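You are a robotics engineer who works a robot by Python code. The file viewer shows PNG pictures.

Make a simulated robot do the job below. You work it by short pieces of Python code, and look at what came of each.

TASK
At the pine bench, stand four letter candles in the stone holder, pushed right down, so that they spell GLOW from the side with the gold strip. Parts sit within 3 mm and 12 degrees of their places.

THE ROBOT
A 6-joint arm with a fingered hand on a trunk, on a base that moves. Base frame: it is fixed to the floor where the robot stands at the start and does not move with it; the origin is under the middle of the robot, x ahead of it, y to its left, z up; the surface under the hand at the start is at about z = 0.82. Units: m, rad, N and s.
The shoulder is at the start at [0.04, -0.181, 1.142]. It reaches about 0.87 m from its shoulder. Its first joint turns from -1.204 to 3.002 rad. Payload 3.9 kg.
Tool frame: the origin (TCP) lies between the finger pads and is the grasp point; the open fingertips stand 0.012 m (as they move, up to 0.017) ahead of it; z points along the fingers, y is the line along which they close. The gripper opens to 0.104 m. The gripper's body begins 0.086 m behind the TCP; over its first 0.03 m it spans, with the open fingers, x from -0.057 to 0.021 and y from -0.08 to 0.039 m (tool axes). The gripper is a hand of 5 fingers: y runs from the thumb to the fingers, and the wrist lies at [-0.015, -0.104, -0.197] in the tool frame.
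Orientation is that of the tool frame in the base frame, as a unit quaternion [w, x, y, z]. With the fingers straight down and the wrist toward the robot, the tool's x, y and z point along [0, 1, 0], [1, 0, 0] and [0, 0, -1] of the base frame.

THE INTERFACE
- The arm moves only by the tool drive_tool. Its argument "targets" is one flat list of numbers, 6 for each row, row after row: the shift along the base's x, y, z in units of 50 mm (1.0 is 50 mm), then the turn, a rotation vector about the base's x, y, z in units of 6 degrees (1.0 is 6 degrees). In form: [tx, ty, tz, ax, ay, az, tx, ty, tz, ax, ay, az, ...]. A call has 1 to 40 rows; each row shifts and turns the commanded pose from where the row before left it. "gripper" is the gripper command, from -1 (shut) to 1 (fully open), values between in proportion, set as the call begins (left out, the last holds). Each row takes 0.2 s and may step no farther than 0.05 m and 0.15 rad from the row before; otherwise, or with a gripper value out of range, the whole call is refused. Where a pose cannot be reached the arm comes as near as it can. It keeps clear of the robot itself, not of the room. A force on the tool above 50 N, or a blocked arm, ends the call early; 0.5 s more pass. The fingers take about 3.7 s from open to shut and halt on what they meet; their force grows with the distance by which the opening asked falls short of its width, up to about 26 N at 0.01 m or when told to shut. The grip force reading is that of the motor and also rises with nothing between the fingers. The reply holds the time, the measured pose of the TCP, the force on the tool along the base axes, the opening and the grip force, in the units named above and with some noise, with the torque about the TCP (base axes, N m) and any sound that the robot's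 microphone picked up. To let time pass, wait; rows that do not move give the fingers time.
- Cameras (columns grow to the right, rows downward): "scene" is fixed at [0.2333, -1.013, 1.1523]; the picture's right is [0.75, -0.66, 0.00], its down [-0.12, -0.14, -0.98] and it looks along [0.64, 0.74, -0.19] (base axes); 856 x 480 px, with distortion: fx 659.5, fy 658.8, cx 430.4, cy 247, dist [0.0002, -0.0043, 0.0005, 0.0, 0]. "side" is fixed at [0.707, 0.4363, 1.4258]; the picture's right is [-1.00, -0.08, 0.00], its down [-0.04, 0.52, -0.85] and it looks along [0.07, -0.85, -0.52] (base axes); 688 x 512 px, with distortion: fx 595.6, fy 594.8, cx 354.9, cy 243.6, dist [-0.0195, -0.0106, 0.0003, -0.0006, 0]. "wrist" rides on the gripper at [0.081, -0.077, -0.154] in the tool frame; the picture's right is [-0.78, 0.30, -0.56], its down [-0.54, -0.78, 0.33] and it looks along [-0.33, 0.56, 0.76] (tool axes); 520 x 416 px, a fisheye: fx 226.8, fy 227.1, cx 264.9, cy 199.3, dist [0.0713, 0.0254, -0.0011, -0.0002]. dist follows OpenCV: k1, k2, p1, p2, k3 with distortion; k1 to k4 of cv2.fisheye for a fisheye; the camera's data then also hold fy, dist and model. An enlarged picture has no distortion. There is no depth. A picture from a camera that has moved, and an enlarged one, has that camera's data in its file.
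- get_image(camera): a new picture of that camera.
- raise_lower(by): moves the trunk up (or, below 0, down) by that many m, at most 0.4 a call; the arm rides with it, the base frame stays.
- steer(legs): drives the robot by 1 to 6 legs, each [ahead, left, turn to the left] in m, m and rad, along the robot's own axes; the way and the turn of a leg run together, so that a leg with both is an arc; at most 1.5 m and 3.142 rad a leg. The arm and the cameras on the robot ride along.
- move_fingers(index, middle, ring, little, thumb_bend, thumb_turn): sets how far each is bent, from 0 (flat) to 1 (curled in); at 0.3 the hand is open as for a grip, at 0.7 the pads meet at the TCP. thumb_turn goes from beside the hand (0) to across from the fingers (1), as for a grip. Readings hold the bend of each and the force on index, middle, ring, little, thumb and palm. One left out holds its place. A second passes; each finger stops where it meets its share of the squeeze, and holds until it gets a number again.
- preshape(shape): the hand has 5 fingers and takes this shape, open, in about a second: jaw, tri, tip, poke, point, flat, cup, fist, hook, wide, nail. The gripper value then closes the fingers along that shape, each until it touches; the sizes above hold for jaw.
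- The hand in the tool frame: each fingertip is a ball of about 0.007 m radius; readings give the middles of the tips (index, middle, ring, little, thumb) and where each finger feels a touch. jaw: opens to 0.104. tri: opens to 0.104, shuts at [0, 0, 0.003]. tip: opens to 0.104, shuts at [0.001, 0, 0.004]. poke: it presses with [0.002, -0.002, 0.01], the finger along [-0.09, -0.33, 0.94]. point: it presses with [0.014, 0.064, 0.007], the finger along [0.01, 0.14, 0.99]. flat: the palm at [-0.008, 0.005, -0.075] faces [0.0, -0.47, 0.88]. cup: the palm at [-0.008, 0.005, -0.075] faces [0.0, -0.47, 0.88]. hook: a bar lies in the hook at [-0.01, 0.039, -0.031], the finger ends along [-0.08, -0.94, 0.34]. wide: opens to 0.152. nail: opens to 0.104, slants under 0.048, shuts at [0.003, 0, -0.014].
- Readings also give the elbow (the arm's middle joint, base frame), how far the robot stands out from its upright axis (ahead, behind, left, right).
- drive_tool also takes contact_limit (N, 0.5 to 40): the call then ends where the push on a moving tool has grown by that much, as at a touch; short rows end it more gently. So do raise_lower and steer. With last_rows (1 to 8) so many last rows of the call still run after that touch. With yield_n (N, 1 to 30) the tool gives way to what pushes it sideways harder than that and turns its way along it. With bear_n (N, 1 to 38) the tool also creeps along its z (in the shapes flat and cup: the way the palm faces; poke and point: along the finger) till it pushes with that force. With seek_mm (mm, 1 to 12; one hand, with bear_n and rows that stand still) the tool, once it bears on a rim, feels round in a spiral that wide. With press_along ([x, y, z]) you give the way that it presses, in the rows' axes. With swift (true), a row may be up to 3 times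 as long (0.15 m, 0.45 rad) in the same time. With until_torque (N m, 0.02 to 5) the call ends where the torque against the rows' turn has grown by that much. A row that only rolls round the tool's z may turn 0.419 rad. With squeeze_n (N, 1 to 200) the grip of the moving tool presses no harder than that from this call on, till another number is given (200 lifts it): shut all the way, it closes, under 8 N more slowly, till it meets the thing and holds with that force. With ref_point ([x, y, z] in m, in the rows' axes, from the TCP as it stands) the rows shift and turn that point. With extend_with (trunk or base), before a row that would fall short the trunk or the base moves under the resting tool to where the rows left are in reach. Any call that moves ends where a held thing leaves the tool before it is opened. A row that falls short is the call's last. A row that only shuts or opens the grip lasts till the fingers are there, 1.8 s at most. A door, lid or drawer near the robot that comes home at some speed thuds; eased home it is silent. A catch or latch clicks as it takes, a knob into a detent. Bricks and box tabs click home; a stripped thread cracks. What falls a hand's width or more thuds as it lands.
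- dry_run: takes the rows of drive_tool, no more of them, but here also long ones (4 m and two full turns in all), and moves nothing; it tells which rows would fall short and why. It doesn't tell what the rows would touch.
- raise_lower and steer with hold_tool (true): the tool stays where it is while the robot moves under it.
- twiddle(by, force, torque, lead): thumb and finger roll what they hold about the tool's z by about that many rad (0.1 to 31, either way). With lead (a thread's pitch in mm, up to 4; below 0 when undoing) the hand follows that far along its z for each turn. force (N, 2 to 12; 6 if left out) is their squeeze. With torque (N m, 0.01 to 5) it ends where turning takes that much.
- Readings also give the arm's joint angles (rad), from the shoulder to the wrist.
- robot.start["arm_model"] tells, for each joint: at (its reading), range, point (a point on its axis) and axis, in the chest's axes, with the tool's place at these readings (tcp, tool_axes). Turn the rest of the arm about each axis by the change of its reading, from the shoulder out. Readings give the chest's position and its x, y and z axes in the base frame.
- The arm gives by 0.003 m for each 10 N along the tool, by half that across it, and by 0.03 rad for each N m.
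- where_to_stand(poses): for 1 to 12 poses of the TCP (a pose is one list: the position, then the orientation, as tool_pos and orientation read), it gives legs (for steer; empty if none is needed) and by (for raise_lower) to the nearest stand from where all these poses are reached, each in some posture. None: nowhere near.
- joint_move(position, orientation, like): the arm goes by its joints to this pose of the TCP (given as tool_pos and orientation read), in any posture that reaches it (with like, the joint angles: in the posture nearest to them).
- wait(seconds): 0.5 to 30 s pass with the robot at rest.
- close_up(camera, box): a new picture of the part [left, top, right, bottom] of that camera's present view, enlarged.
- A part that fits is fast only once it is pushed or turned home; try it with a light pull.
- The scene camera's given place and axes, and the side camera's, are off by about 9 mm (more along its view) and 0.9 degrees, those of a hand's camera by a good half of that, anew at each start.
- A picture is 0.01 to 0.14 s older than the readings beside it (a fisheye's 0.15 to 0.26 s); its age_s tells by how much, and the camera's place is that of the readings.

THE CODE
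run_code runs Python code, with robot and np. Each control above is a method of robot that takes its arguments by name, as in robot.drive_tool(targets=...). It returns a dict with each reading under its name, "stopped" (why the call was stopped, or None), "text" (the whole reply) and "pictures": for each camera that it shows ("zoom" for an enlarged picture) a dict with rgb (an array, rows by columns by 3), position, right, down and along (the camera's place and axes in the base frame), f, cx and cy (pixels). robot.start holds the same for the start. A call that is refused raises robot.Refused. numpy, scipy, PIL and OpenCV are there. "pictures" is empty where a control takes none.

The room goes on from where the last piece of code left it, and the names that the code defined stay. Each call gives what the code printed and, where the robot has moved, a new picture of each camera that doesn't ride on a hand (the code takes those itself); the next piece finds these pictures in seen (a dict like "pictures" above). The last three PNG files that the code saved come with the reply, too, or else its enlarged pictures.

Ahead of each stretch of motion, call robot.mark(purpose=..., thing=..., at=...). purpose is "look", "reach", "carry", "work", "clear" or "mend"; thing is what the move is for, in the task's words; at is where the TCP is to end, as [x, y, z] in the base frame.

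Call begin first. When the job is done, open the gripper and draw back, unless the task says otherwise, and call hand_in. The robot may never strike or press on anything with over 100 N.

Request:
begin()

```text
The code runs in /workdir/runs/start0.
t: 0.0
tool_pos: [0.4653, -0.3555, 1.0648]
orientation: [-0.001, 0.707, 0.707, 0.001]
contact_force: [0.2, 0.4, -0.6]
ft_torque: [0.01, -0.01, -0.02]
grip_width: 0.1036
grip_force: 0.1
shape: jaw
bend: [0.3, 0.3, 0.3, 0.3, 0.3, 0.97]
finger forces: [0.0, 0.0, 0.0, 0.1, 0.1, 0.1]
fingertips: [[0.0062, 0.057, 0.0035], [-0.011, 0.059, 0.0041], [-0.0283, 0.0589, -0.0001], [-0.0434, 0.0573, -0.0191], [-0.0002, -0.0593, 0.0018]]
joint angles: [0.82, 0.862, 0.0, 2.211, 1.002, -2.025, 0.527]
elbow: [0.2059, -0.4316, 0.9968]
trunk travel left (down, up): [-0.251, 0.206]
robot x, y, heading: [-0.0025, 0.0014, 0.002]
stands out: [0.541, 0.284, 0.284, 0.516]
chest position: [0.0014, -0.0032, 1.1458]
chest axes: [[0.9935, 0.0004, -0.1137], [0.0, 1.0, 0.0034], [0.1137, -0.0034, 0.9935]]
at 0 s; pictures: scene, side
```

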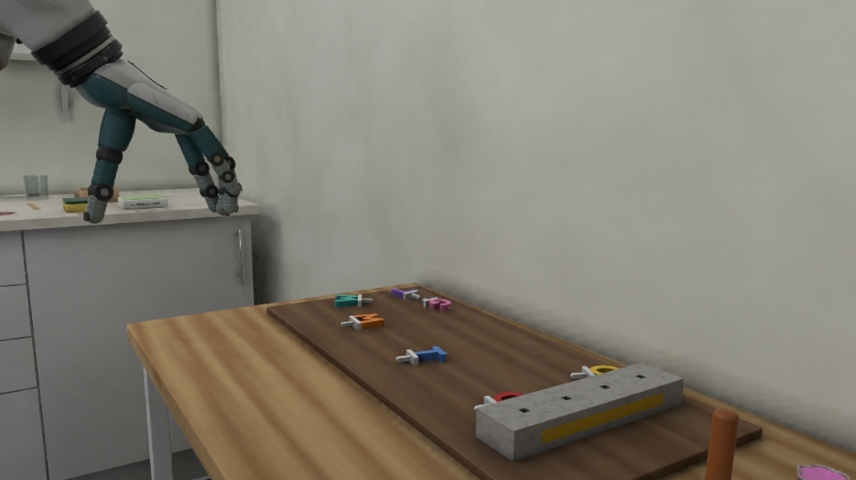

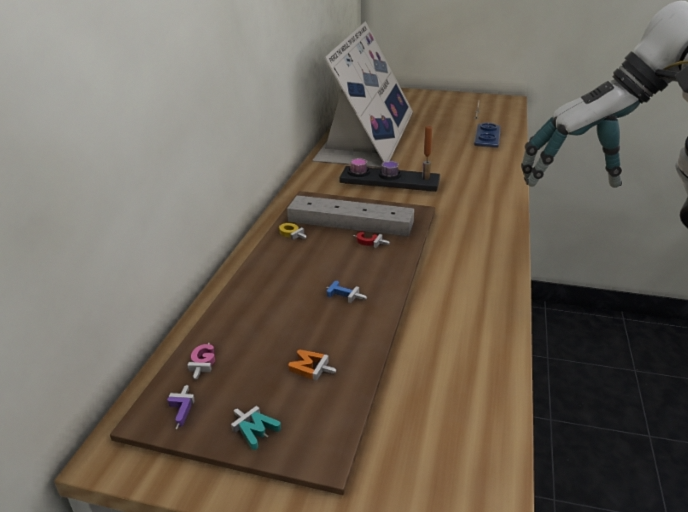

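```python
import numpy as np, cv2, json
from PIL import Image
print(robot.start.keys())
print(json.dumps(robot.start['arm_model'],default=lambda o:o.tolist()))
for k,p in robot.start['pictures'].items():
    print(k,{a:b for a,b in p.items() if a!='rgb'})
Z={}
def cu(name,cam,box):
    r=robot.close_up(camera=cam,box=box)
    p=r['pictures']['zoom']; Z[name]=p
    Image.fromarray(p['rgb']).save(name+'.png')
    print(name,p['rgb'].shape,{a:b for a,b in p.items() if a!='rgb'})
    return p
cu('s1','side',[150,330,290,450])
cu('s2','side',[270,180,430,270])
cu('s3','side',[220,330,350,455])
```

```text
dict_keys(['stopped', 'text', 't', 'tool_pos', 'orientation', 'contact_force', 'ft_torque', 'grip_width', 'grip_force', 'shape', 'bend', 'finger forces', 'fingertips', 'joint angles', 'elbow', 'trunk travel left (down, up)', 'robot x, y, heading', 'stands out', 'chest position', 'chest axes', 'pictures', 'arm_model'])
{"at": [0.821, 0.86237, 0.0, 2.21133, 1.00095, -2.02423, 0.52657], "range": [[-1.15192, 2.96706], [-0.40143, 2.56563], [0.0, 0.0], [0.03491, 2.51327], [-2.86234, 2.86234], [-2.00713, 2.00713], [-3.00197, 3.00197]], "point": [[0.0382, -0.1077, 0.0013], [0.0381, -0.1774, 0.0015], [0.0855, -0.2529, -0.0422], [0.2162, -0.4292, -0.1222], [0.265, -0.4031, -0.0372], [0.3412, -0.3622, 0.1598], [0.3791, -0.3625, 0.12]], "axis": [[-0.0004, -1.0, 0.0034], [-0.6804, -0.0022, -0.7329], [0.0, 0.0, 0.0], [-0.5568, -0.6487, 0.5189], [0.2607, 0.4566, 0.8506], [0.3637, -0.8626, 0.3516], [0.6896, -0.0043, -0.7241]], "slides": [false, false, false, false, false, false, false], "tcp": [0.4676, -0.3483, -0.0242], "tool_axes": [[0.0002, 1.0, -0.0058], [0.9934, 0.0005, 0.115], [0.115, -0.0058, -0.9934]]}
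scene {'position': array([ 0.2333, -1.013 ,  1.1523]), 'right': array([ 0.7542, -0.6567,  0.    ]), 'down': array([-0.1245, -0.143 , -0.9819]), 'along': array([ 0.6448,  0.7405, -0.1896]), 'f': 659.5, 'cx': 430.4, 'cy': 247.0, 'fy': 658.8, 'dist': array([ 0.0002, -0.0043,  0.0005,  0.    ,  0.    ]), 'model': 'radial', 'age_s': 0.046}
wrist {'position': array([ 0.3868, -0.2744,  1.2191]), 'right': array([ 0.2965, -0.776 ,  0.5567]), 'down': array([-0.7763, -0.5353, -0.3327]), 'along': array([ 0.5562, -0.3336, -0.7612]), 'f': 226.8, 'cx': 264.9, 'cy': 199.3, 'fy': 227.1, 'dist': array([ 0.0713,  0.0254, -0.0011, -0.0002]), 'model': 'fisheye', 'age_s': 0.17}
side {'position': array([0.707 , 0.4363, 1.4258]), 'right': array([-0.9965, -0.084 ,  0.    ]), 'down': array([-0.0436,  0.5169, -0.855 ]), 'along': array([ 0.0718, -0.8519, -0.5187]), 'f': 595.6, 'cx': 354.9, 'cy': 243.6, 'fy': 594.8, 'dist': array([-0.0195, -0.0106,  0.0003, -0.0006,  0.    ]), 'model': 'radial', 'age_s': 0.019}
s1 (510, 688, 3) {'position': array([0.707 , 0.4363, 1.4258]), 'right': array([-0.9965, -0.084 ,  0.    ]), 'down': array([-0.0436,  0.5169, -0.855 ]), 'along': array([ 0.0718, -0.8519, -0.5187]), 'f': 2507.1, 'cx': 913.6, 'cy': -364.3, 'age_s': 0.019}
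s2 (510, 688, 3) {'position': array([0.707 , 0.4363, 1.4258]), 'right': array([-0.9965, -0.084 ,  0.    ]), 'down': array([-0.0436,  0.5169, -0.855 ]), 'along': array([ 0.0718, -0.8519, -0.5187]), 'f': 2560.1, 'cx': 364.8, 'cy': 334.8, 'age_s': 0.019}
s3 (510, 688, 3) {'position': array([0.707 , 0.4363, 1.4258]), 'right': array([-0.9965, -0.084 ,  0.    ]), 'down': array([-0.0436,  0.5169, -0.855 ]), 'along': array([ 0.0718, -0.8519, -0.5187]), 'f': 2411.7, 'cx': 627.6, 'cy': -350.5, 'age_s': 0.019}
at 0 s; pictures: s1.png, s2.png, s3.png
```

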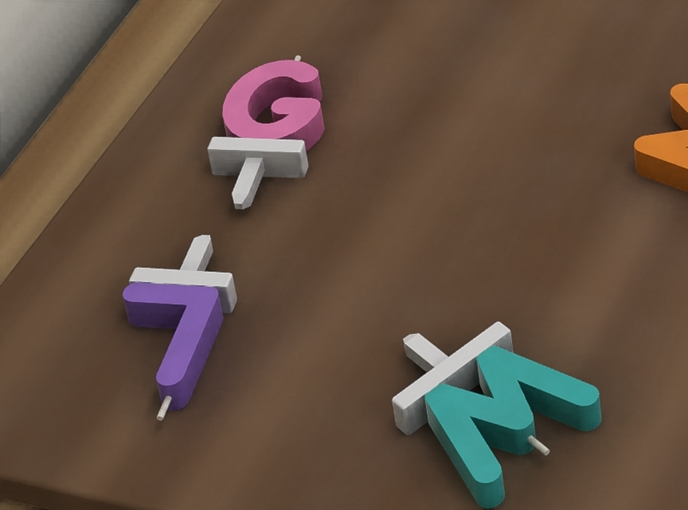

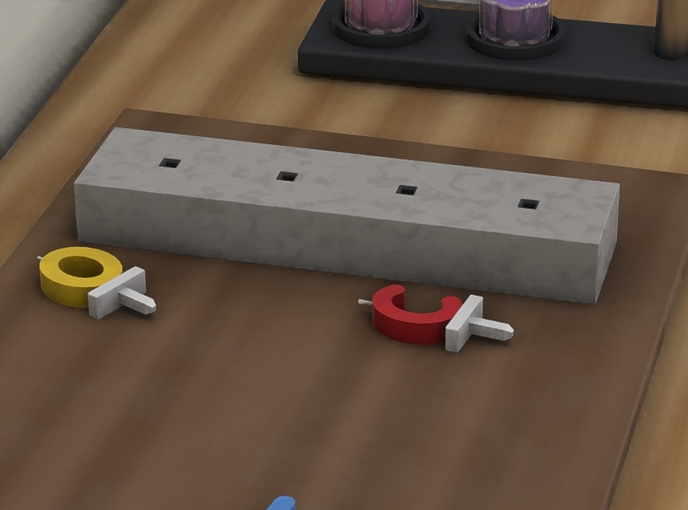

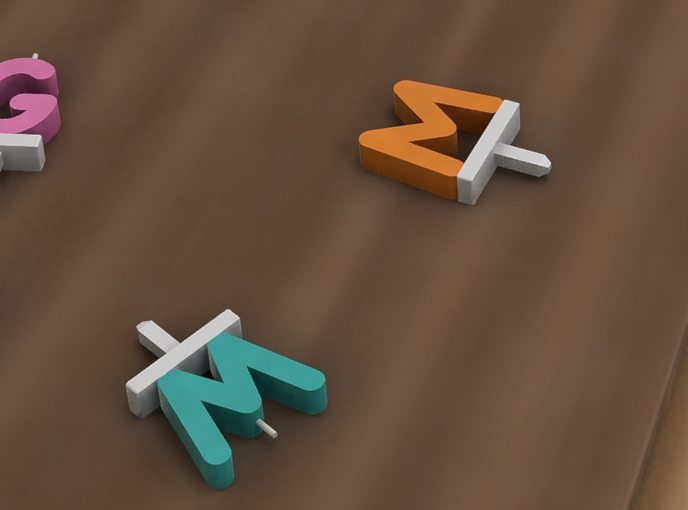

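```python
cu('c1','scene',[320,265,470,345])
cu('c2','scene',[460,340,700,470])
r=robot.get_image(camera='wrist'); W0=r['pictures']['wrist']
Image.fromarray(W0['rgb']).resize((1040,832),Image.LANCZOS).save('w0.png')
```

```text
c1 (479, 856, 3) {'position': array([ 0.2333, -1.013 ,  1.1523]), 'right': array([ 0.7542, -0.6567,  0.    ]), 'down': array([-0.1245, -0.143 , -0.9819]), 'along': array([ 0.6448,  0.7405, -0.1896]), 'f': 3762.7, 'cx': 629.9, 'cy': -91.7, 'age_s': 0.046}
c2 (479, 856, 3) {'position': array([ 0.2333, -1.013 ,  1.1523]), 'right': array([ 0.7542, -0.6567,  0.    ]), 'down': array([-0.1245, -0.143 , -0.9819]), 'along': array([ 0.6448,  0.7405, -0.1896]), 'f': 2352.3, 'cx': -105.7, 'cy': -324.4, 'age_s': 0.046}
at 0 s; pictures: c1.png, c2.png, w0.png
```

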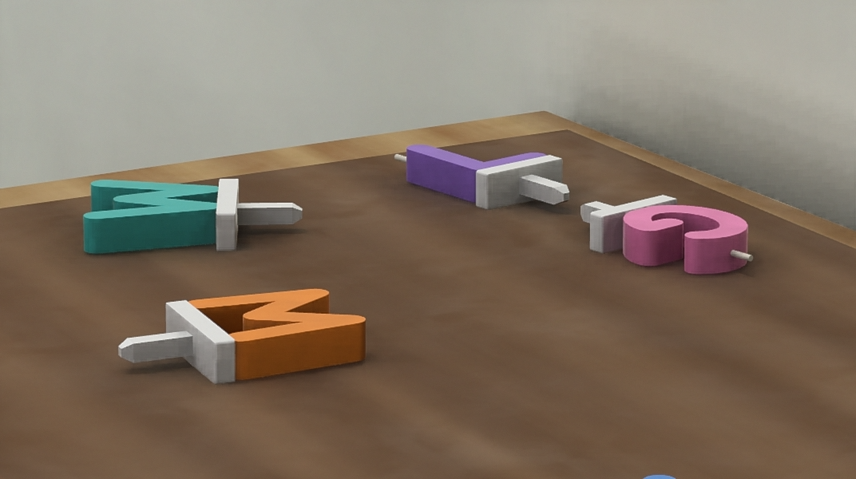

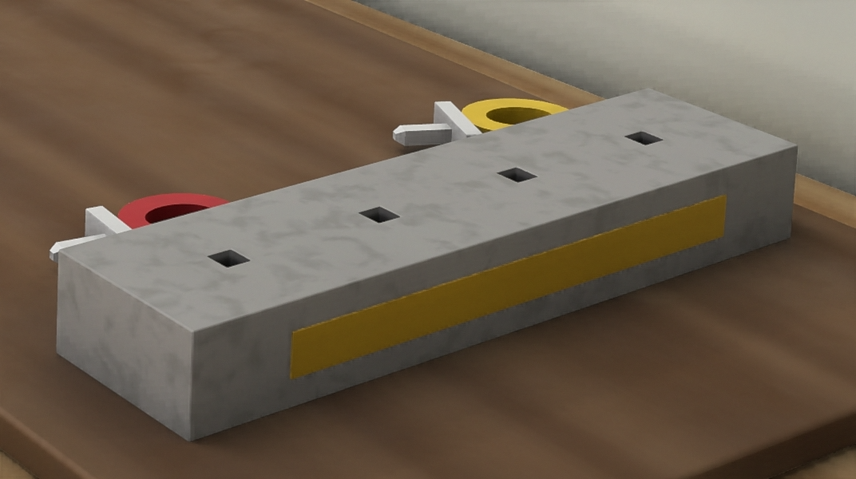

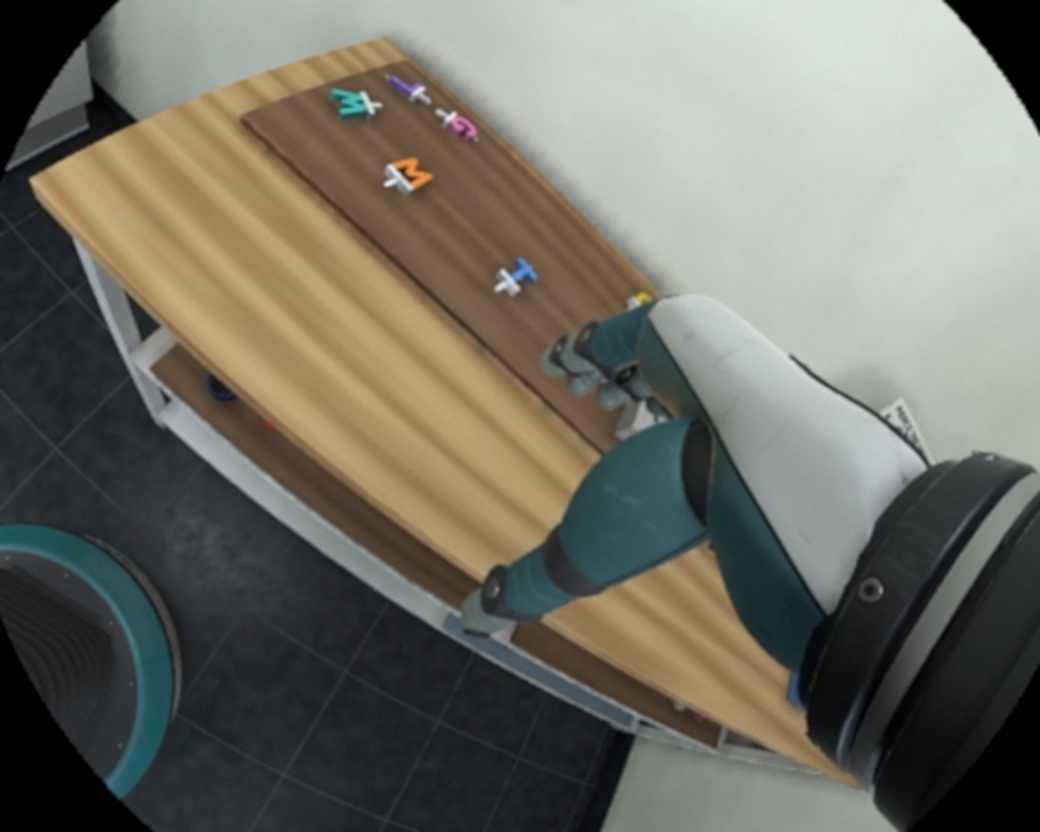

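```python
from scipy.spatial.transform import Rotation as Rot
def ray(p,u,v):
    d=p['right']*(u-p['cx'])/p['f']+p['down']*(v-p['cy'])/p.get('fy',p['f'])+p['along']
    return np.array(p['position']),d/np.linalg.norm(d)
def tri(*rs):
    A=np.zeros((3,3));b=np.zeros(3)
    for o,d in rs:
        M=np.eye(3)-np.outer(d,d);A+=M;b+=M@o
    x=np.linalg.solve(A,b)
    return x,[np.linalg.norm(np.cross(x-o,d)) for o,d in rs]
np.set_printoptions(precision=4,suppress=True,linewidth=160)
for n,a,b in [('h1',(528,204),(229,258)),('h2',(406,190),(379,214)),('h3',(287,176),(516,175)),('h4',(170,163),(644,138)),
  ('cA',(619,184),(194,332)),('cB',(599,243),(59,253)),('cC',(76,182),(648,88)),('cD',(115,127),(797,145))]:
    print(n,tri(ray(Z['s2'],*a),ray(Z['c2'],*b)))
for n,a,b in [('Gwick',(298,57),(751,257)),('Lwick',(161,418),(396,157)),('Lpeg',(204,238),(566,194)),('Wpeg',(408,339),(301,213))]:
    print(n,tri(ray(Z['s1'],*a),ray(Z['c1'],*b)))
cu('hs','scene',[40,100,280,235])
cu('hd','side',[505,90,645,195])
cu('sg','side',[300,10,510,200])
```

```text
h1 (array([ 0.7177, -0.6045,  0.8643]), [np.float64(0.0024531458452822837), np.float64(0.0024531458452825487)])
h2 (array([ 0.7748, -0.6133,  0.8642]), [np.float64(0.002488846546850654), np.float64(0.002488846546850655)])
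h3 (array([ 0.8314, -0.6224,  0.8639]), [np.float64(0.002721478626781342), np.float64(0.0027214786267814807)])
h4 (array([ 0.8884, -0.6317,  0.8637]), [np.float64(0.0025411056281342704), np.float64(0.0025411056281340995)])
cA (array([ 0.676 , -0.6284,  0.8641]), [np.float64(0.0022752802937662975), np.float64(0.002275280293766062)])
cB (array([ 0.6845, -0.5701,  0.8642]), [np.float64(0.002923946210284372), np.float64(0.002923946210284195)])
cC (array([ 0.9292, -0.6082,  0.8639]), [np.float64(0.0026877416145885858), np.float64(0.0026877416145886877)])
cD (array([ 0.9208, -0.6668,  0.8636]), [np.float64(0.0026883052350514), np.float64(0.002688305235051447)])
Gwick (array([ 0.9769, -0.2187,  0.8389]), [np.float64(0.004127103937672462), np.float64(0.004127103937672535)])
Lwick (array([ 0.969 , -0.0563,  0.8393]), [np.float64(0.004894851049943903), np.float64(0.004894851049944087)])
Lpeg (array([ 0.9805, -0.1292,  0.8396]), [np.float64(0.004582348986841886), np.float64(0.004582348986841882)])
Wpeg (array([ 0.9038, -0.0928,  0.8395]), [np.float64(0.004848515127325276), np.float64(0.004848515127325057)])
hs (479, 856, 3) {'position': array([ 0.2333, -1.013 ,  1.1523]), 'right': array([ 0.7542, -0.6567,  0.    ]), 'down': array([-0.1245, -0.143 , -0.9819]), 'along': array([ 0.6448,  0.7405, -0.1896]), 'f': 2335.2, 'cx': 1385.8, 'cy': 521.7, 'age_s': 0.046}
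hd (510, 688, 3) {'position': array([0.707 , 0.4363, 1.4258]), 'right': array([-0.9965, -0.084 ,  0.    ]), 'down': array([-0.0436,  0.5169, -0.855 ]), 'along': array([ 0.0718, -0.8519, -0.5187]), 'f': 2853.7, 'cx': -717.2, 'cy': 743.0, 'age_s': 0.019}
sg (510, 688, 3) {'position': array([0.707 , 0.4363, 1.4258]), 'right': array([-0.9965, -0.084 ,  0.    ]), 'down': array([-0.0436,  0.5169, -0.855 ]), 'along': array([ 0.0718, -0.8519, -0.5187]), 'f': 1584.8, 'cx': 209.6, 'cy': 625.8, 'age_s': 0.019}
at 0 s; pictures: hs.png, hd.png, sg.png
```

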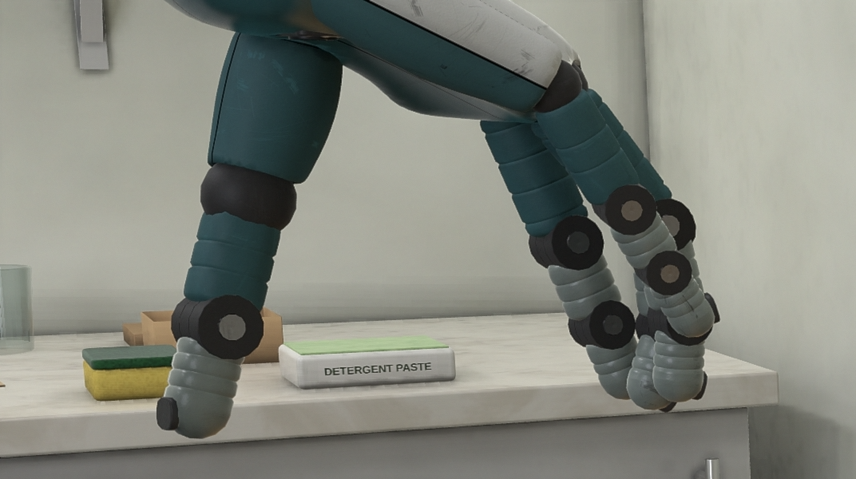

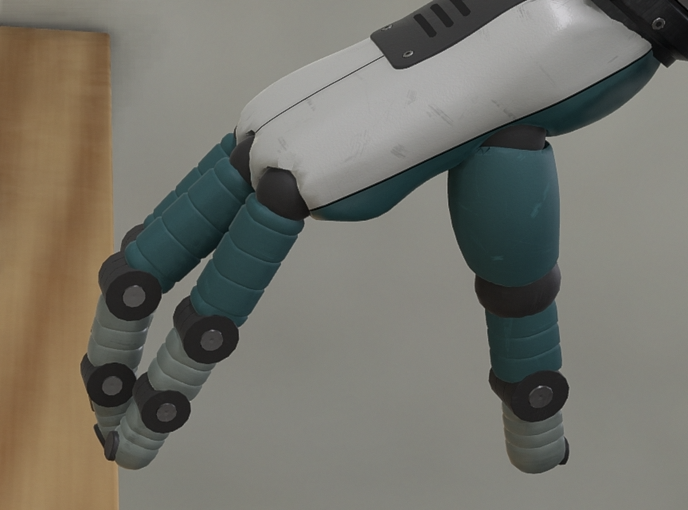

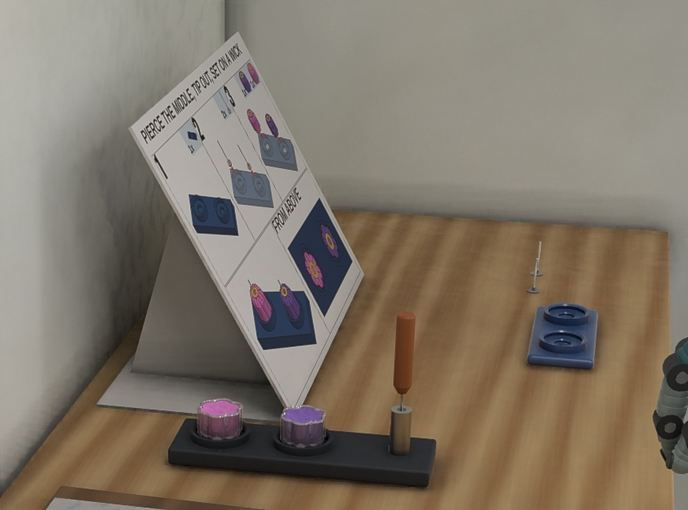

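```python
CAM={k:robot.start['pictures'][k] for k in ['scene','side']}
def cuq(name,cam,c,z=6,save=True,up=1):
    W,H={'scene':(856,480),'side':(688,512),'wrist':(520,416)}[cam]
    w,h=W/z,H/z
    l=min(max(c[0]-w/2,0),W-w);t=min(max(c[1]-h/2,0),H-h)
    r=robot.close_up(camera=cam,box=[float(l),float(t),float(l+w),float(t+h)])
    p=r['pictures']['zoom']; p['cam']=cam; Z[name]=p
    if save:
        im=Image.fromarray(p['rgb'])
        if up!=1: im=im.resize((im.width*up,im.height*up),Image.BICUBIC)
        im.save(name+'.png')
    return p
for n,c in [('Gd',(202,360)),('Ld',(181,407)),('Wd',(255,426))]:
    p=cuq(n,'side',c,z=10); print(n,p['f'],p['cx'],p['cy'],p['rgb'].shape)
```

```text
Gd 5887.2 1858.0 -899.4 (510, 688, 3)
Ld 5858.0 2059.5 -1359.9 (510, 688, 3)
Wd 5867.7 1330.3 -1549.2 (510, 688, 3)
at 0 s; pictures: Gd.png, Ld.png, Wd.png
```

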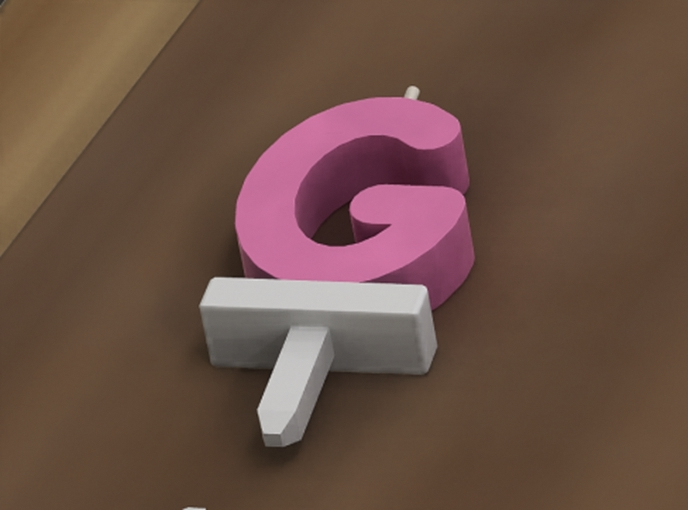

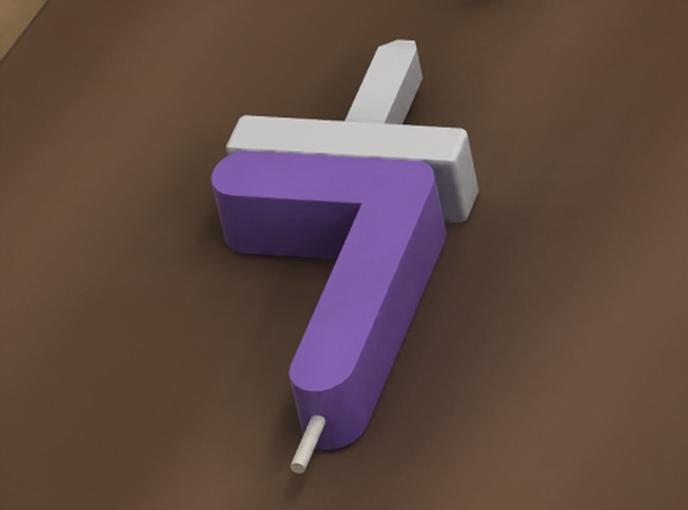

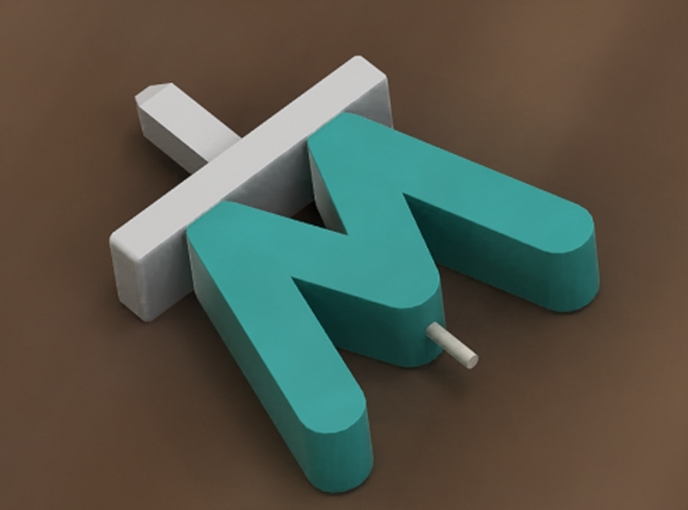

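```python
p=cuq('Od','side',(292,231),z=12)
p=cuq('GLc','scene',(421,298),z=11)
p=cuq('Wc','scene',(354,301),z=12)
```

```text
at 0 s; pictures: Od.png, GLc.png, Wc.png
```

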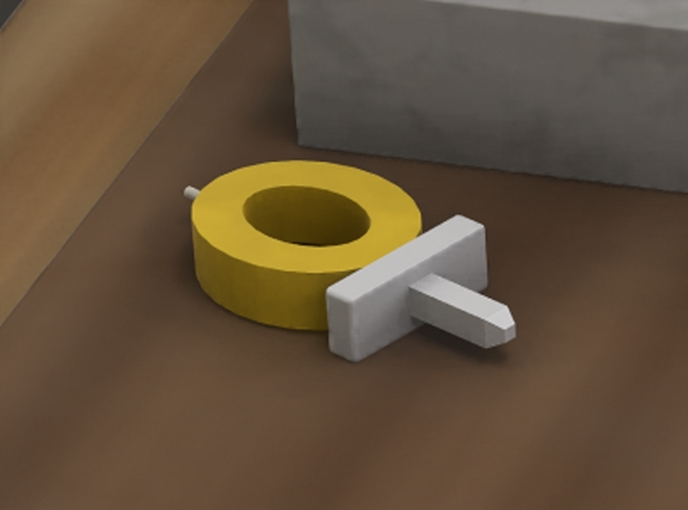

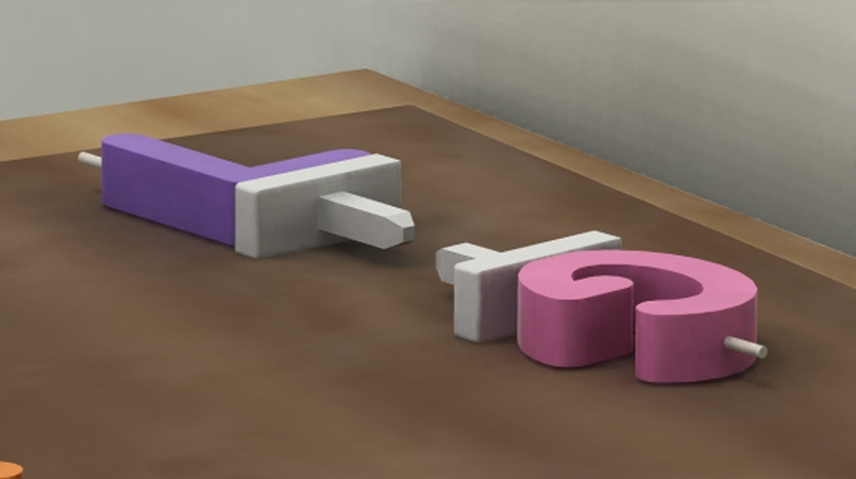

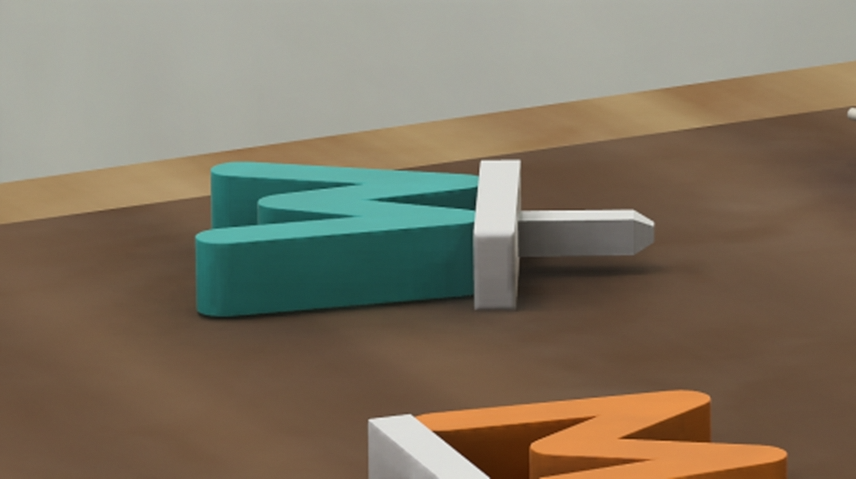

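```python
p=cuq('Hd1','side',(320,212),z=9)
p=cuq('Hd2','side',(385,216),z=9)
p=cuq('Bd1','side',(100,460),z=6)
```

```text
at 0 s; pictures: Hd1.png, Hd2.png, Bd1.png
```

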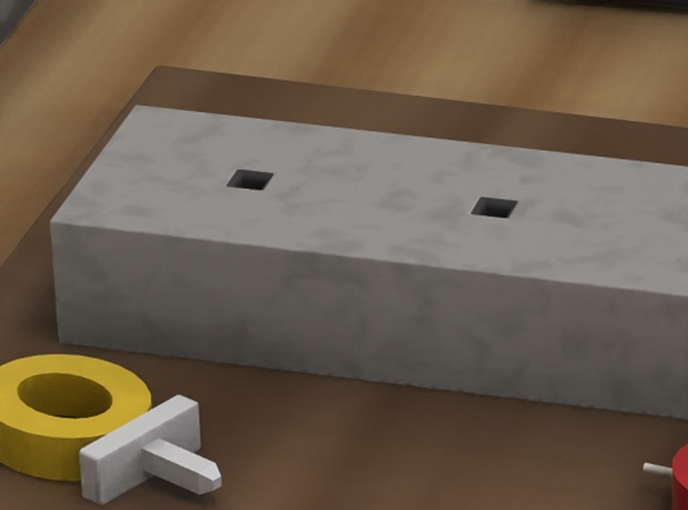

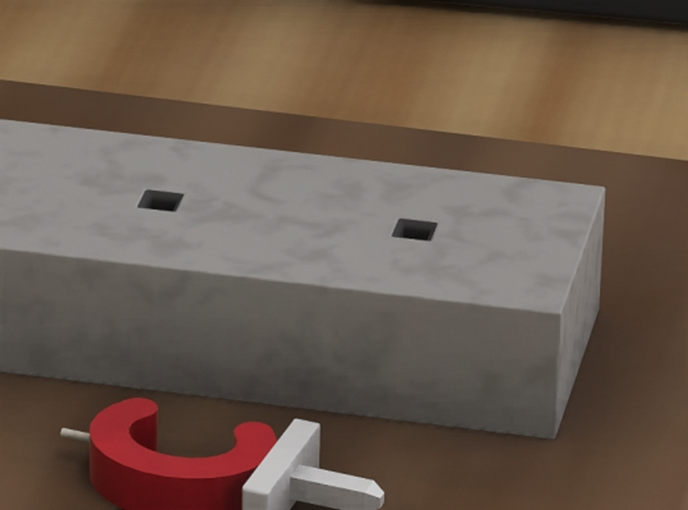

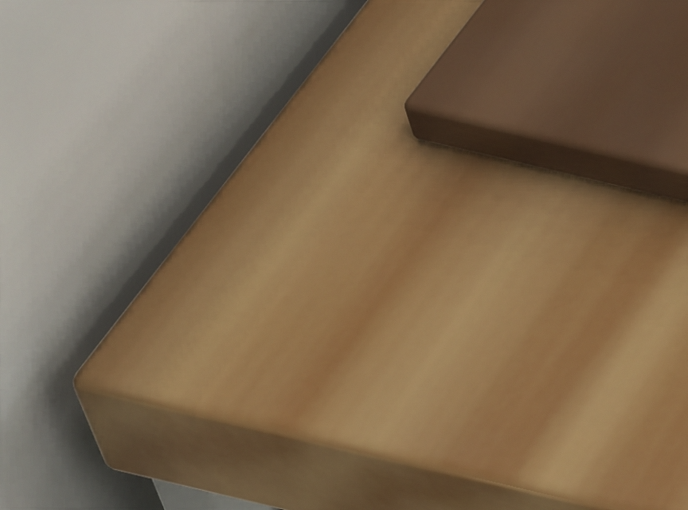

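```python
p=cuq('Hc1','scene',(530,422),z=6)
p=cuq('Hc2','scene',(625,392),z=6)
p=cuq('Bc1','scene',(200,320),z=5)
```

```text
at 0 s; pictures: Hc1.png, Hc2.png, Bc1.png
```

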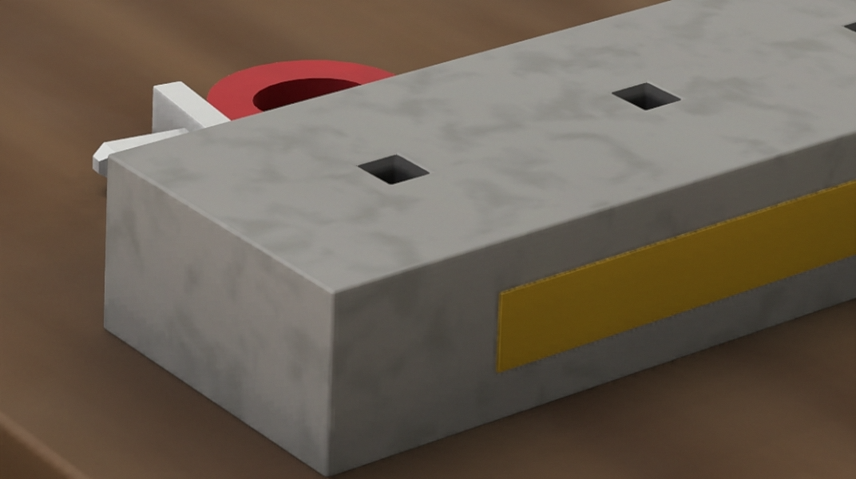

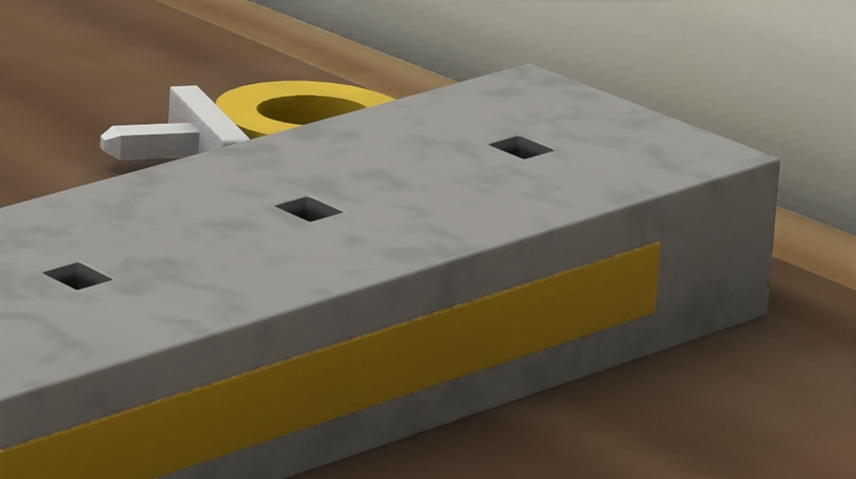

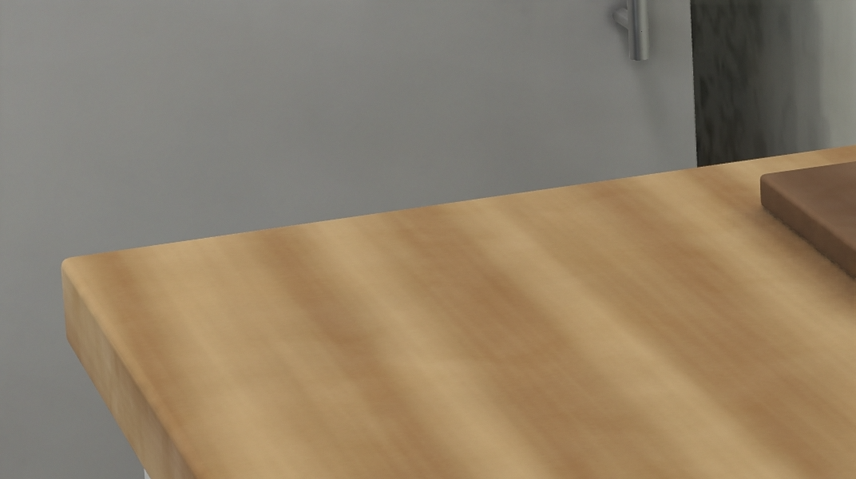

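```python
p=cuq('Bd2','side',(345,480),z=8)
p=cuq('Bc2','scene',(745,440),z=6)
p=cuq('Ad','side',(430,168),z=5.5)
```

```text
at 0 s; pictures: Bd2.png, Bc2.png, Ad.png
```

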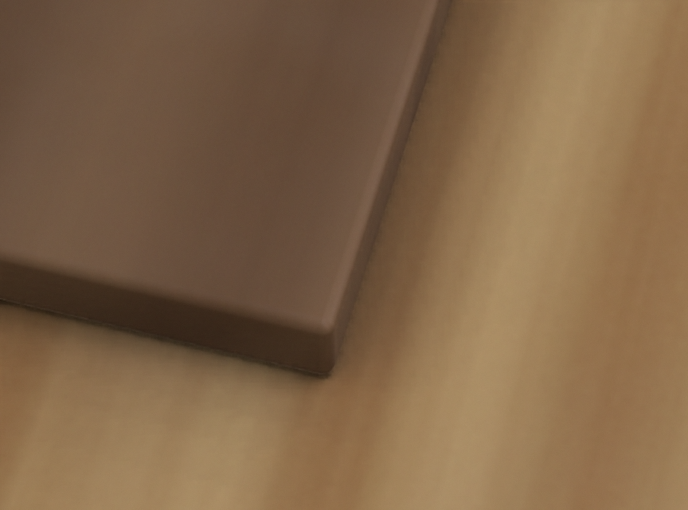

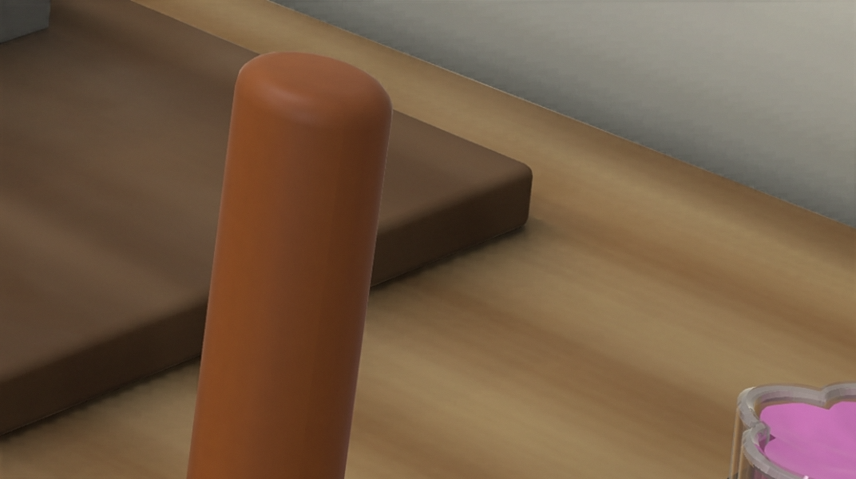

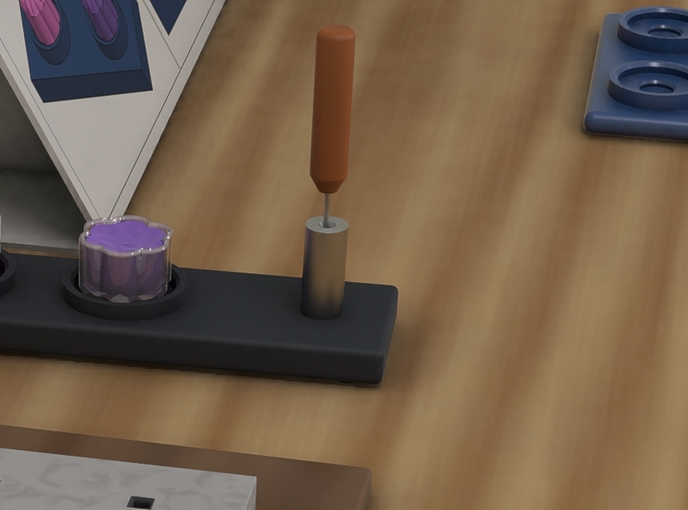

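```python
def qR(q): return Rot.from_quat([q[1],q[2],q[3],q[0]]).as_matrix()
def Rq(R):
    q=Rot.from_matrix(R).as_quat(); return [float(q[3]),float(q[0]),float(q[1]),float(q[2])]
S0=robot.start
R0=qR(S0['orientation']);P0=np.array(S0['tool_pos'])
tips0=np.array(S0['fingertips'])@R0.T+P0
print(tips0)
p=cuq('Tc','scene',(97,203),z=12)
p=cuq('Fc','scene',(220,195),z=10)
p=cuq('Td','side',(572,168),z=6)
```

```text
[[ 0.5223 -0.3493  1.0613]
 [ 0.5243 -0.3665  1.0607]
 [ 0.5242 -0.3838  1.0648]
 [ 0.5226 -0.399   1.0838]
 [ 0.406  -0.3557  1.063 ]]
at 0 s; pictures: Tc.png, Fc.png, Td.png
```

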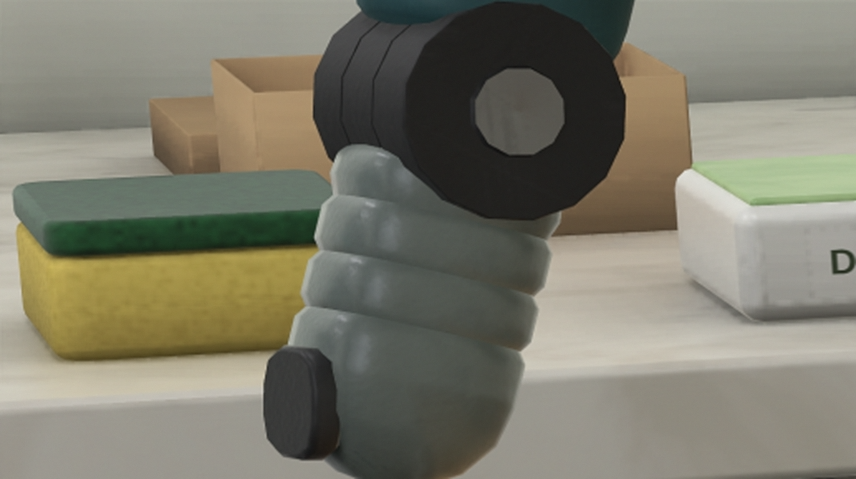

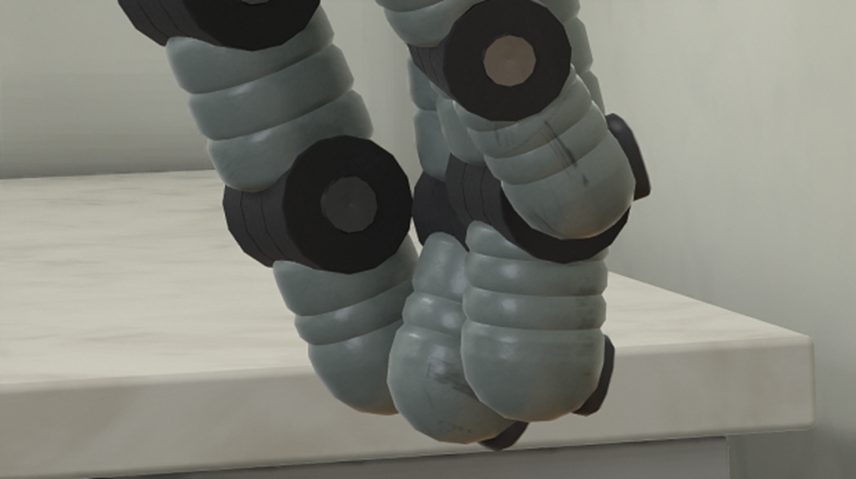

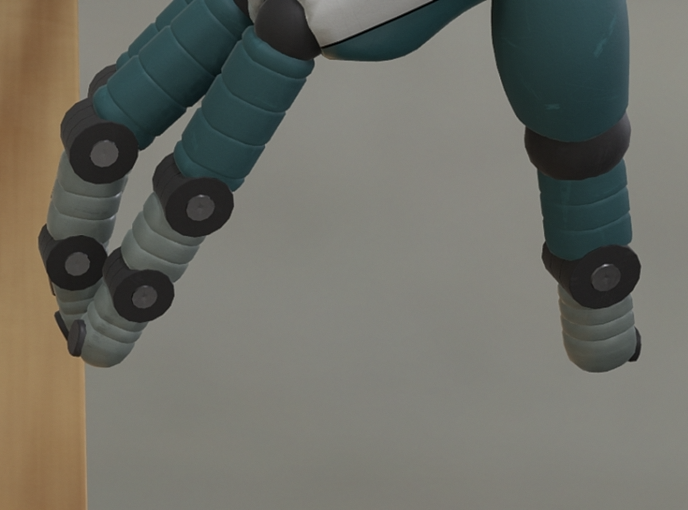

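```python
from scipy.optimize import least_squares
for n in ['s1','s2','s3','hd','sg']: Z[n]['cam']='side'
for n in ['c1','c2','hs']: Z[n]['cam']='scene'
C0={}
for k,p in CAM.items():
    M=np.array([p['right'],p['down'],p['along']]).T
    U,_,Vt=np.linalg.svd(M); C0[k]=(np.array(p['position']),U@Vt)
CC=dict(C0)
def proj(n,X,cc=None):
    p=Z[n];o,R=(cc or CC)[p['cam']]
    c=(np.asarray(X)-o)@R
    return np.stack([p['f']*c[...,0]/c[...,2]+p['cx'],p['f']*c[...,1]/c[...,2]+p['cy']],-1)
def rayc(n,u,v):
    p=Z[n];o,R=CC[p['cam']]
    d=R@np.array([(u-p['cx'])/p['f'],(v-p['cy'])/p['f'],1]);return o,d/np.linalg.norm(d)
def onz(n,u,v,z):
    o,d=rayc(n,u,v);return o+d*(z-o[2])/d[2]
OBS={
'h1':[('Hd2',414.5,229.5),('Hc1',393.5,169.5)],
'h2':[('Hd2',160.5,200),('Hc1',646,96.5),('Hc2',77,276)],
'h3':[('Hd1',494.5,208),('Hc2',308.5,209)],
'h4':[('Hd1',250,180),('Hc2',521,147.5)],
'cA':[('Hd2',605.5,187),('Hc1',334,293)],
'cB':[('Hd2',560,313),('Hc1',107,155)],
'cC':[('Hd1',51,221),('Hc2',529,63.5)],
'cD':[('Hd1',137,105),('Hc2',780,158.5)],
'bB':[('Hd2',555,439),('Hc1',104,328)],
'bC':[('Hd1',58,341)],'bA':[('Hc1',329,476)],'bD':[('Hc2',768,315)],
'B1':[('Bd1',404,104),('GLc',411,104)],
'B2':[('Bd2',332,331),('Bc1',760,174)],
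'B3':[('Hd1',158,65),('Bc2',533,167)],
'T1':[('Bd1',72,380),('GLc',367,68)],
'Opeg':[('Od',509,333),('Hc2',103,144)],
'Gwick':[('Gd',413,91),('GLc',763,351)],
'Lwick':[('Ld',297.5,467),('GLc',82,157)],
'Wbar':[('Wd',110,238)],
'awl':[('Ad',336,32),('Bc2',315,80)],
}
del OBS['Wbar']
KN=[(tips0[4],'Tc',410,372,1.0),(tips0[0],'Fc',378,345,1.5),(tips0[1],'Fc',459,372,1.5),(tips0[2],'Fc',533,350,1.5),(tips0[3],'Fc',566,172,1.5),(tips0[4],'Td',598,337,1.0),(tips0[0],'Td',103,338,1.5)]
GR=[['h1','h2','h3','h4','cA','cB','cC','cD'],['bA','bB','bC','bD','B1','B2','B3']]
VERT=[('cA','bA'),('cB','bB'),('cC','bC'),('cD','bD')]
EXTRA=[]
def BA(verbose=True):
    global CC,PT
    names=list(OBS)
    X0=[]
    for n in names:
        o=OBS[n]
        X0.append(tri(*[rayc(*a) for a in o])[0] if len({Z[a[0]]['cam'] for a in o})>1 else onz(*o[0],0.832))
    def unpack(x):
        cc={}
        for i,k in enumerate(['scene','side']):
            cc[k]=(C0[k][0]+x[6*i:6*i+3],Rot.from_rotvec(x[6*i+3:6*i+6]).as_matrix()@C0[k][1])
        return cc,dict(zip(names,x[12:].reshape(-1,3)))
    def e(n,X,u,v,cc):
        d=np.linalg.norm(X-cc[Z[n]['cam']][0])
        return (proj(n,X,cc)-[u,v])/Z[n]['f']*d*1000
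    def res(x):
        cc,P=unpack(x);r=[]
        for i in range(2): r+=list(x[6*i:6*i+3]/0.006)+list(x[6*i+3:6*i+6]/0.009)
        for n in names:
            for a in OBS[n]: r+=list(e(a[0],P[n],a[1],a[2],cc)/(0.3 if n[0] in 'hcO' else 0.6))
        for X,n,u,v,s in KN: r+=list(e(n,X,u,v,cc)/s)
        for g in GR:
            z=np.array([P[n][2] for n in g]); r+=list((z-z.mean())/0.0002)
        for a,b in VERT: r+=list((P[a]-P[b])[:2]/0.0002)
        for f in EXTRA: r+=list(f(P,cc))
        return np.array(r)
    s=least_squares(res,np.r_[np.zeros(12),np.ravel(X0)],x_scale=0.001)
    CC,PT=unpack(s.x)
    cov=np.linalg.inv(s.jac.T@s.jac);sd=np.sqrt(np.diag(cov))
    if verbose:
        print('cost',s.cost,'cam',s.x[:12])
        for i,n in enumerate(names): print(n,PT[n],sd[12+3*i:15+3*i]*1000,[e(a[0],PT[n],a[1],a[2],CC).round(2) for a in OBS[n]])
        for X,n,u,v,s_ in KN: print(n,e(n,X,u,v,CC))
BA()
```

```text
cost 4.526753937842973 cam [ 0.0046  0.0013 -0.0048 -0.0006 -0.0087 -0.0065  0.0001  0.0018  0.0001  0.0004 -0.0031  0.0018]
h1 [ 0.7232 -0.6078  0.8633] [1.8633 2.5666 1.1118] [array([-0.01, -0.02]), array([-0.01,  0.  ])]
h2 [ 0.7802 -0.6169  0.8633] [2.0694 2.7278 1.1141] [array([0.04, 0.06]), array([-0.02, -0.04]), array([0.07, 0.01])]
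h3 [ 0.8373 -0.626   0.8633] [2.2938 2.9077 1.123 ] [array([-0.02, -0.05]), array([-0.03,  0.03])]
h4 [ 0.8945 -0.6351  0.8633] [2.5233 3.0891 1.1297] [array([0.03, 0.03]), array([ 0.03, -0.07])]
cA [ 0.6811 -0.6315  0.8633] [1.8034 2.5218 1.1129] [array([-0.13, -0.11]), array([-0.07,  0.03])]
cB [ 0.6906 -0.5722  0.8633] [1.6658 2.4125 1.1051] [array([0.09, 0.03]), array([ 0.06, -0.03])]
cC [ 0.9364 -0.6116  0.8633] [2.6294 3.1794 1.1321] [array([-0.04,  0.01]), array([ 0.07, -0.01])]
cD [ 0.9268 -0.6706  0.8633] [2.7287 3.2441 1.1366] [array([-0.03,  0.05]), array([0.03, 0.09])]
bB [ 0.6906 -0.5722  0.8317] [1.6731 2.4182 1.2631] [array([-0.19,  0.05]), array([-0.06, -0.04])]
bC [ 0.9364 -0.6116  0.8317] [2.6345 3.1864 1.2751] [array([0.29, 0.49])]
bA [ 0.6811 -0.6315  0.8317] [1.8118 2.5276 1.2735] [array([-0.22,  0.35])]
bD [ 0.9268 -0.6706  0.8317] [2.7369 3.2473 1.2754] [array([-0.12, -0.02])]
B1 [ 1.062  -0.0479  0.8317] [3.1456 3.8113 1.281 ] [array([-0.09, -0.18]), array([-0.16, -0.06])]
B2 [0.759  0.0061 0.8317] [2.1585 3.0801 1.266 ] [array([0.11, 0.08]), array([0.13, 0.01])]
B3 [ 0.9376 -0.7564  0.8316] [3.0332 3.479  1.2784] [array([ 0.17, -0.23]), array([ 0.03, -0.42])]
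T1 [1.1056 0.016  0.8194] [3.4561 4.0803 1.5349] [array([-0.07, -0.09]), array([-0.1,  0.1])]
Opeg [ 0.8889 -0.5427  0.8374] [2.3195 2.944  1.2342] [array([0.01, 0.01]), array([ 0.01, -0.01])]
Gwick [ 0.9848 -0.2227  0.8378] [2.5951 3.324  1.3415] [array([-0.07, -0.09]), array([-0.08,  0.08])]
Lwick [ 0.978  -0.0598  0.838 ] [2.7712 3.5436 1.3821] [array([0.05, 0.06]), array([ 0.06, -0.05])]
awl [ 0.6538 -0.8364  0.9609] [2.4892 3.0946 0.9465] [array([-0.11, -0.21]), array([-0.13,  0.18])]
Tc [0.3279 0.2665]
Fc [-0.6234  0.2151]
Fc [ 0.2702 -0.4494]
Fc [-0.0848 -0.6275]
Fc [ 0.9044 -0.3064]
Td [0.0485 0.2678]
Td [0.8624 0.3291]
at 0 s; pictures: none, as the robot has not moved
```

```python
from PIL import ImageDraw
def rect(n,c,z,ang,half=0.045,s=8000):
    N=int(2*half*s)
    a=(np.arange(N)-N/2)/s
    A,B=np.meshgrid(a,-a)
    u=np.array([np.cos(ang),np.sin(ang),0]);r=np.cross(u,[0,0,1])
    X=np.array([c[0],c[1],z])+A[...,None]*r+B[...,None]*u
    m=proj(n,X).astype(np.float32)
    im=Image.fromarray(cv2.remap(Z[n]['rgb'],m[...,0],m[...,1],cv2.INTER_CUBIC))
    d=ImageDraw.Draw(im,'RGBA')
    for k in range(-40,41,10):
        q=N/2+k*s/1000
        d.line([q,0,q,N],fill=(255,255,255,70));d.line([0,q,N,q],fill=(255,255,255,70))
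        d.text((q+2,2),str(k));d.text((2,q+2),str(-k))
    return im
# bar top corners
print('L bar',tri(rayc('Ld',467,128),rayc('GLc',254,189)),tri(rayc('Ld',241,115),rayc('GLc',401,159)))
print('G bar',tri(rayc('Gd',421,316),rayc('GLc',455,264)),tri(rayc('Gd',211,278),rayc('GLc',621,238)))
print('W bar',tri(rayc('Wd',358,55),rayc('Wc',515,235)),tri(rayc('Wd',109,238),rayc('Wc',521,160)))
zt=0.8452
for n,pts in [('Gd',[(199,305),(421,316),(429,286),(211,277)]),('Ld',[(467,128),(241,115),(225,150),(455,162)]),('Wd',[(358,55),(108,238),(135,261),(387,77)]),('Od',[(353,303),(486,225),(460,214),(326,290)])]:
    X=np.array([onz(n,*p,zt) for p in pts]); r=(X[1]-X[0]+X[2]-X[3])/2
    print(n,X.mean(0),np.linalg.norm(r),np.degrees(np.arctan2(r[1],r[0])),np.linalg.norm(X[2]-X[1]),np.linalg.norm(X[3]-X[0]))
    ang=np.arctan2(r[1],r[0])+np.pi/2
    c=(X[0]+X[1])/2
    globals()['ini_'+n[0]]=(c,ang)
ims=[rect(k+'d',globals()['ini_'+k][0]+0.02*np.array([np.cos(globals()['ini_'+k][1]),np.sin(globals()['ini_'+k][1]),0]),0.844,globals()['ini_'+k][1]) for k in 'GLOW']
M=Image.new('RGB',(1440,1440))
for i,im in enumerate(ims): M.paste(im,(720*(i%2),720*(i//2)))
M.save('rect.png')
```

```text
L bar (array([ 0.9723, -0.1134,  0.8441]), [np.float64(0.00010757521970654014), np.float64(0.00010757521970634644)]) (array([ 1.0039, -0.1135,  0.8439]), [np.float64(7.513869443131494e-05), np.float64(7.51386944313494e-05)])
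G bar (array([ 0.9671, -0.1694,  0.8434]), [np.float64(0.0005075385341004837), np.float64(0.0005075385341003721)]) (array([ 0.999 , -0.1741,  0.8435]), [np.float64(2.475068758216673e-05), np.float64(2.475068758218207e-05)])
W bar (array([ 0.884 , -0.1009,  0.8434]), [np.float64(0.00012400186344394313), np.float64(0.00012400186344406247)]) (array([ 0.9087, -0.0676,  0.8437]), [np.float64(4.383026528874559e-05), np.float64(4.3830265288558386e-05)])
Gd [ 0.9822 -0.1699  0.8452] 0.03194823910724982 -178.963657780584 0.006167849450284402 0.0057879384438569385
Ld [ 0.9874 -0.1091  0.8452] 0.03138023373775375 0.5796571265125616 0.006416837256487032 0.006189560118473686
Wd [ 0.8937 -0.081   0.8452] 0.04130862722996616 53.09416196339509 0.005543882690956965 0.00580130210547881
Od [ 0.9069 -0.5522  0.8452] 0.0317795906418931 -123.38213463755653 0.005846375464742838 0.00631776476218803
at 0 s; pictures: rect.png
```

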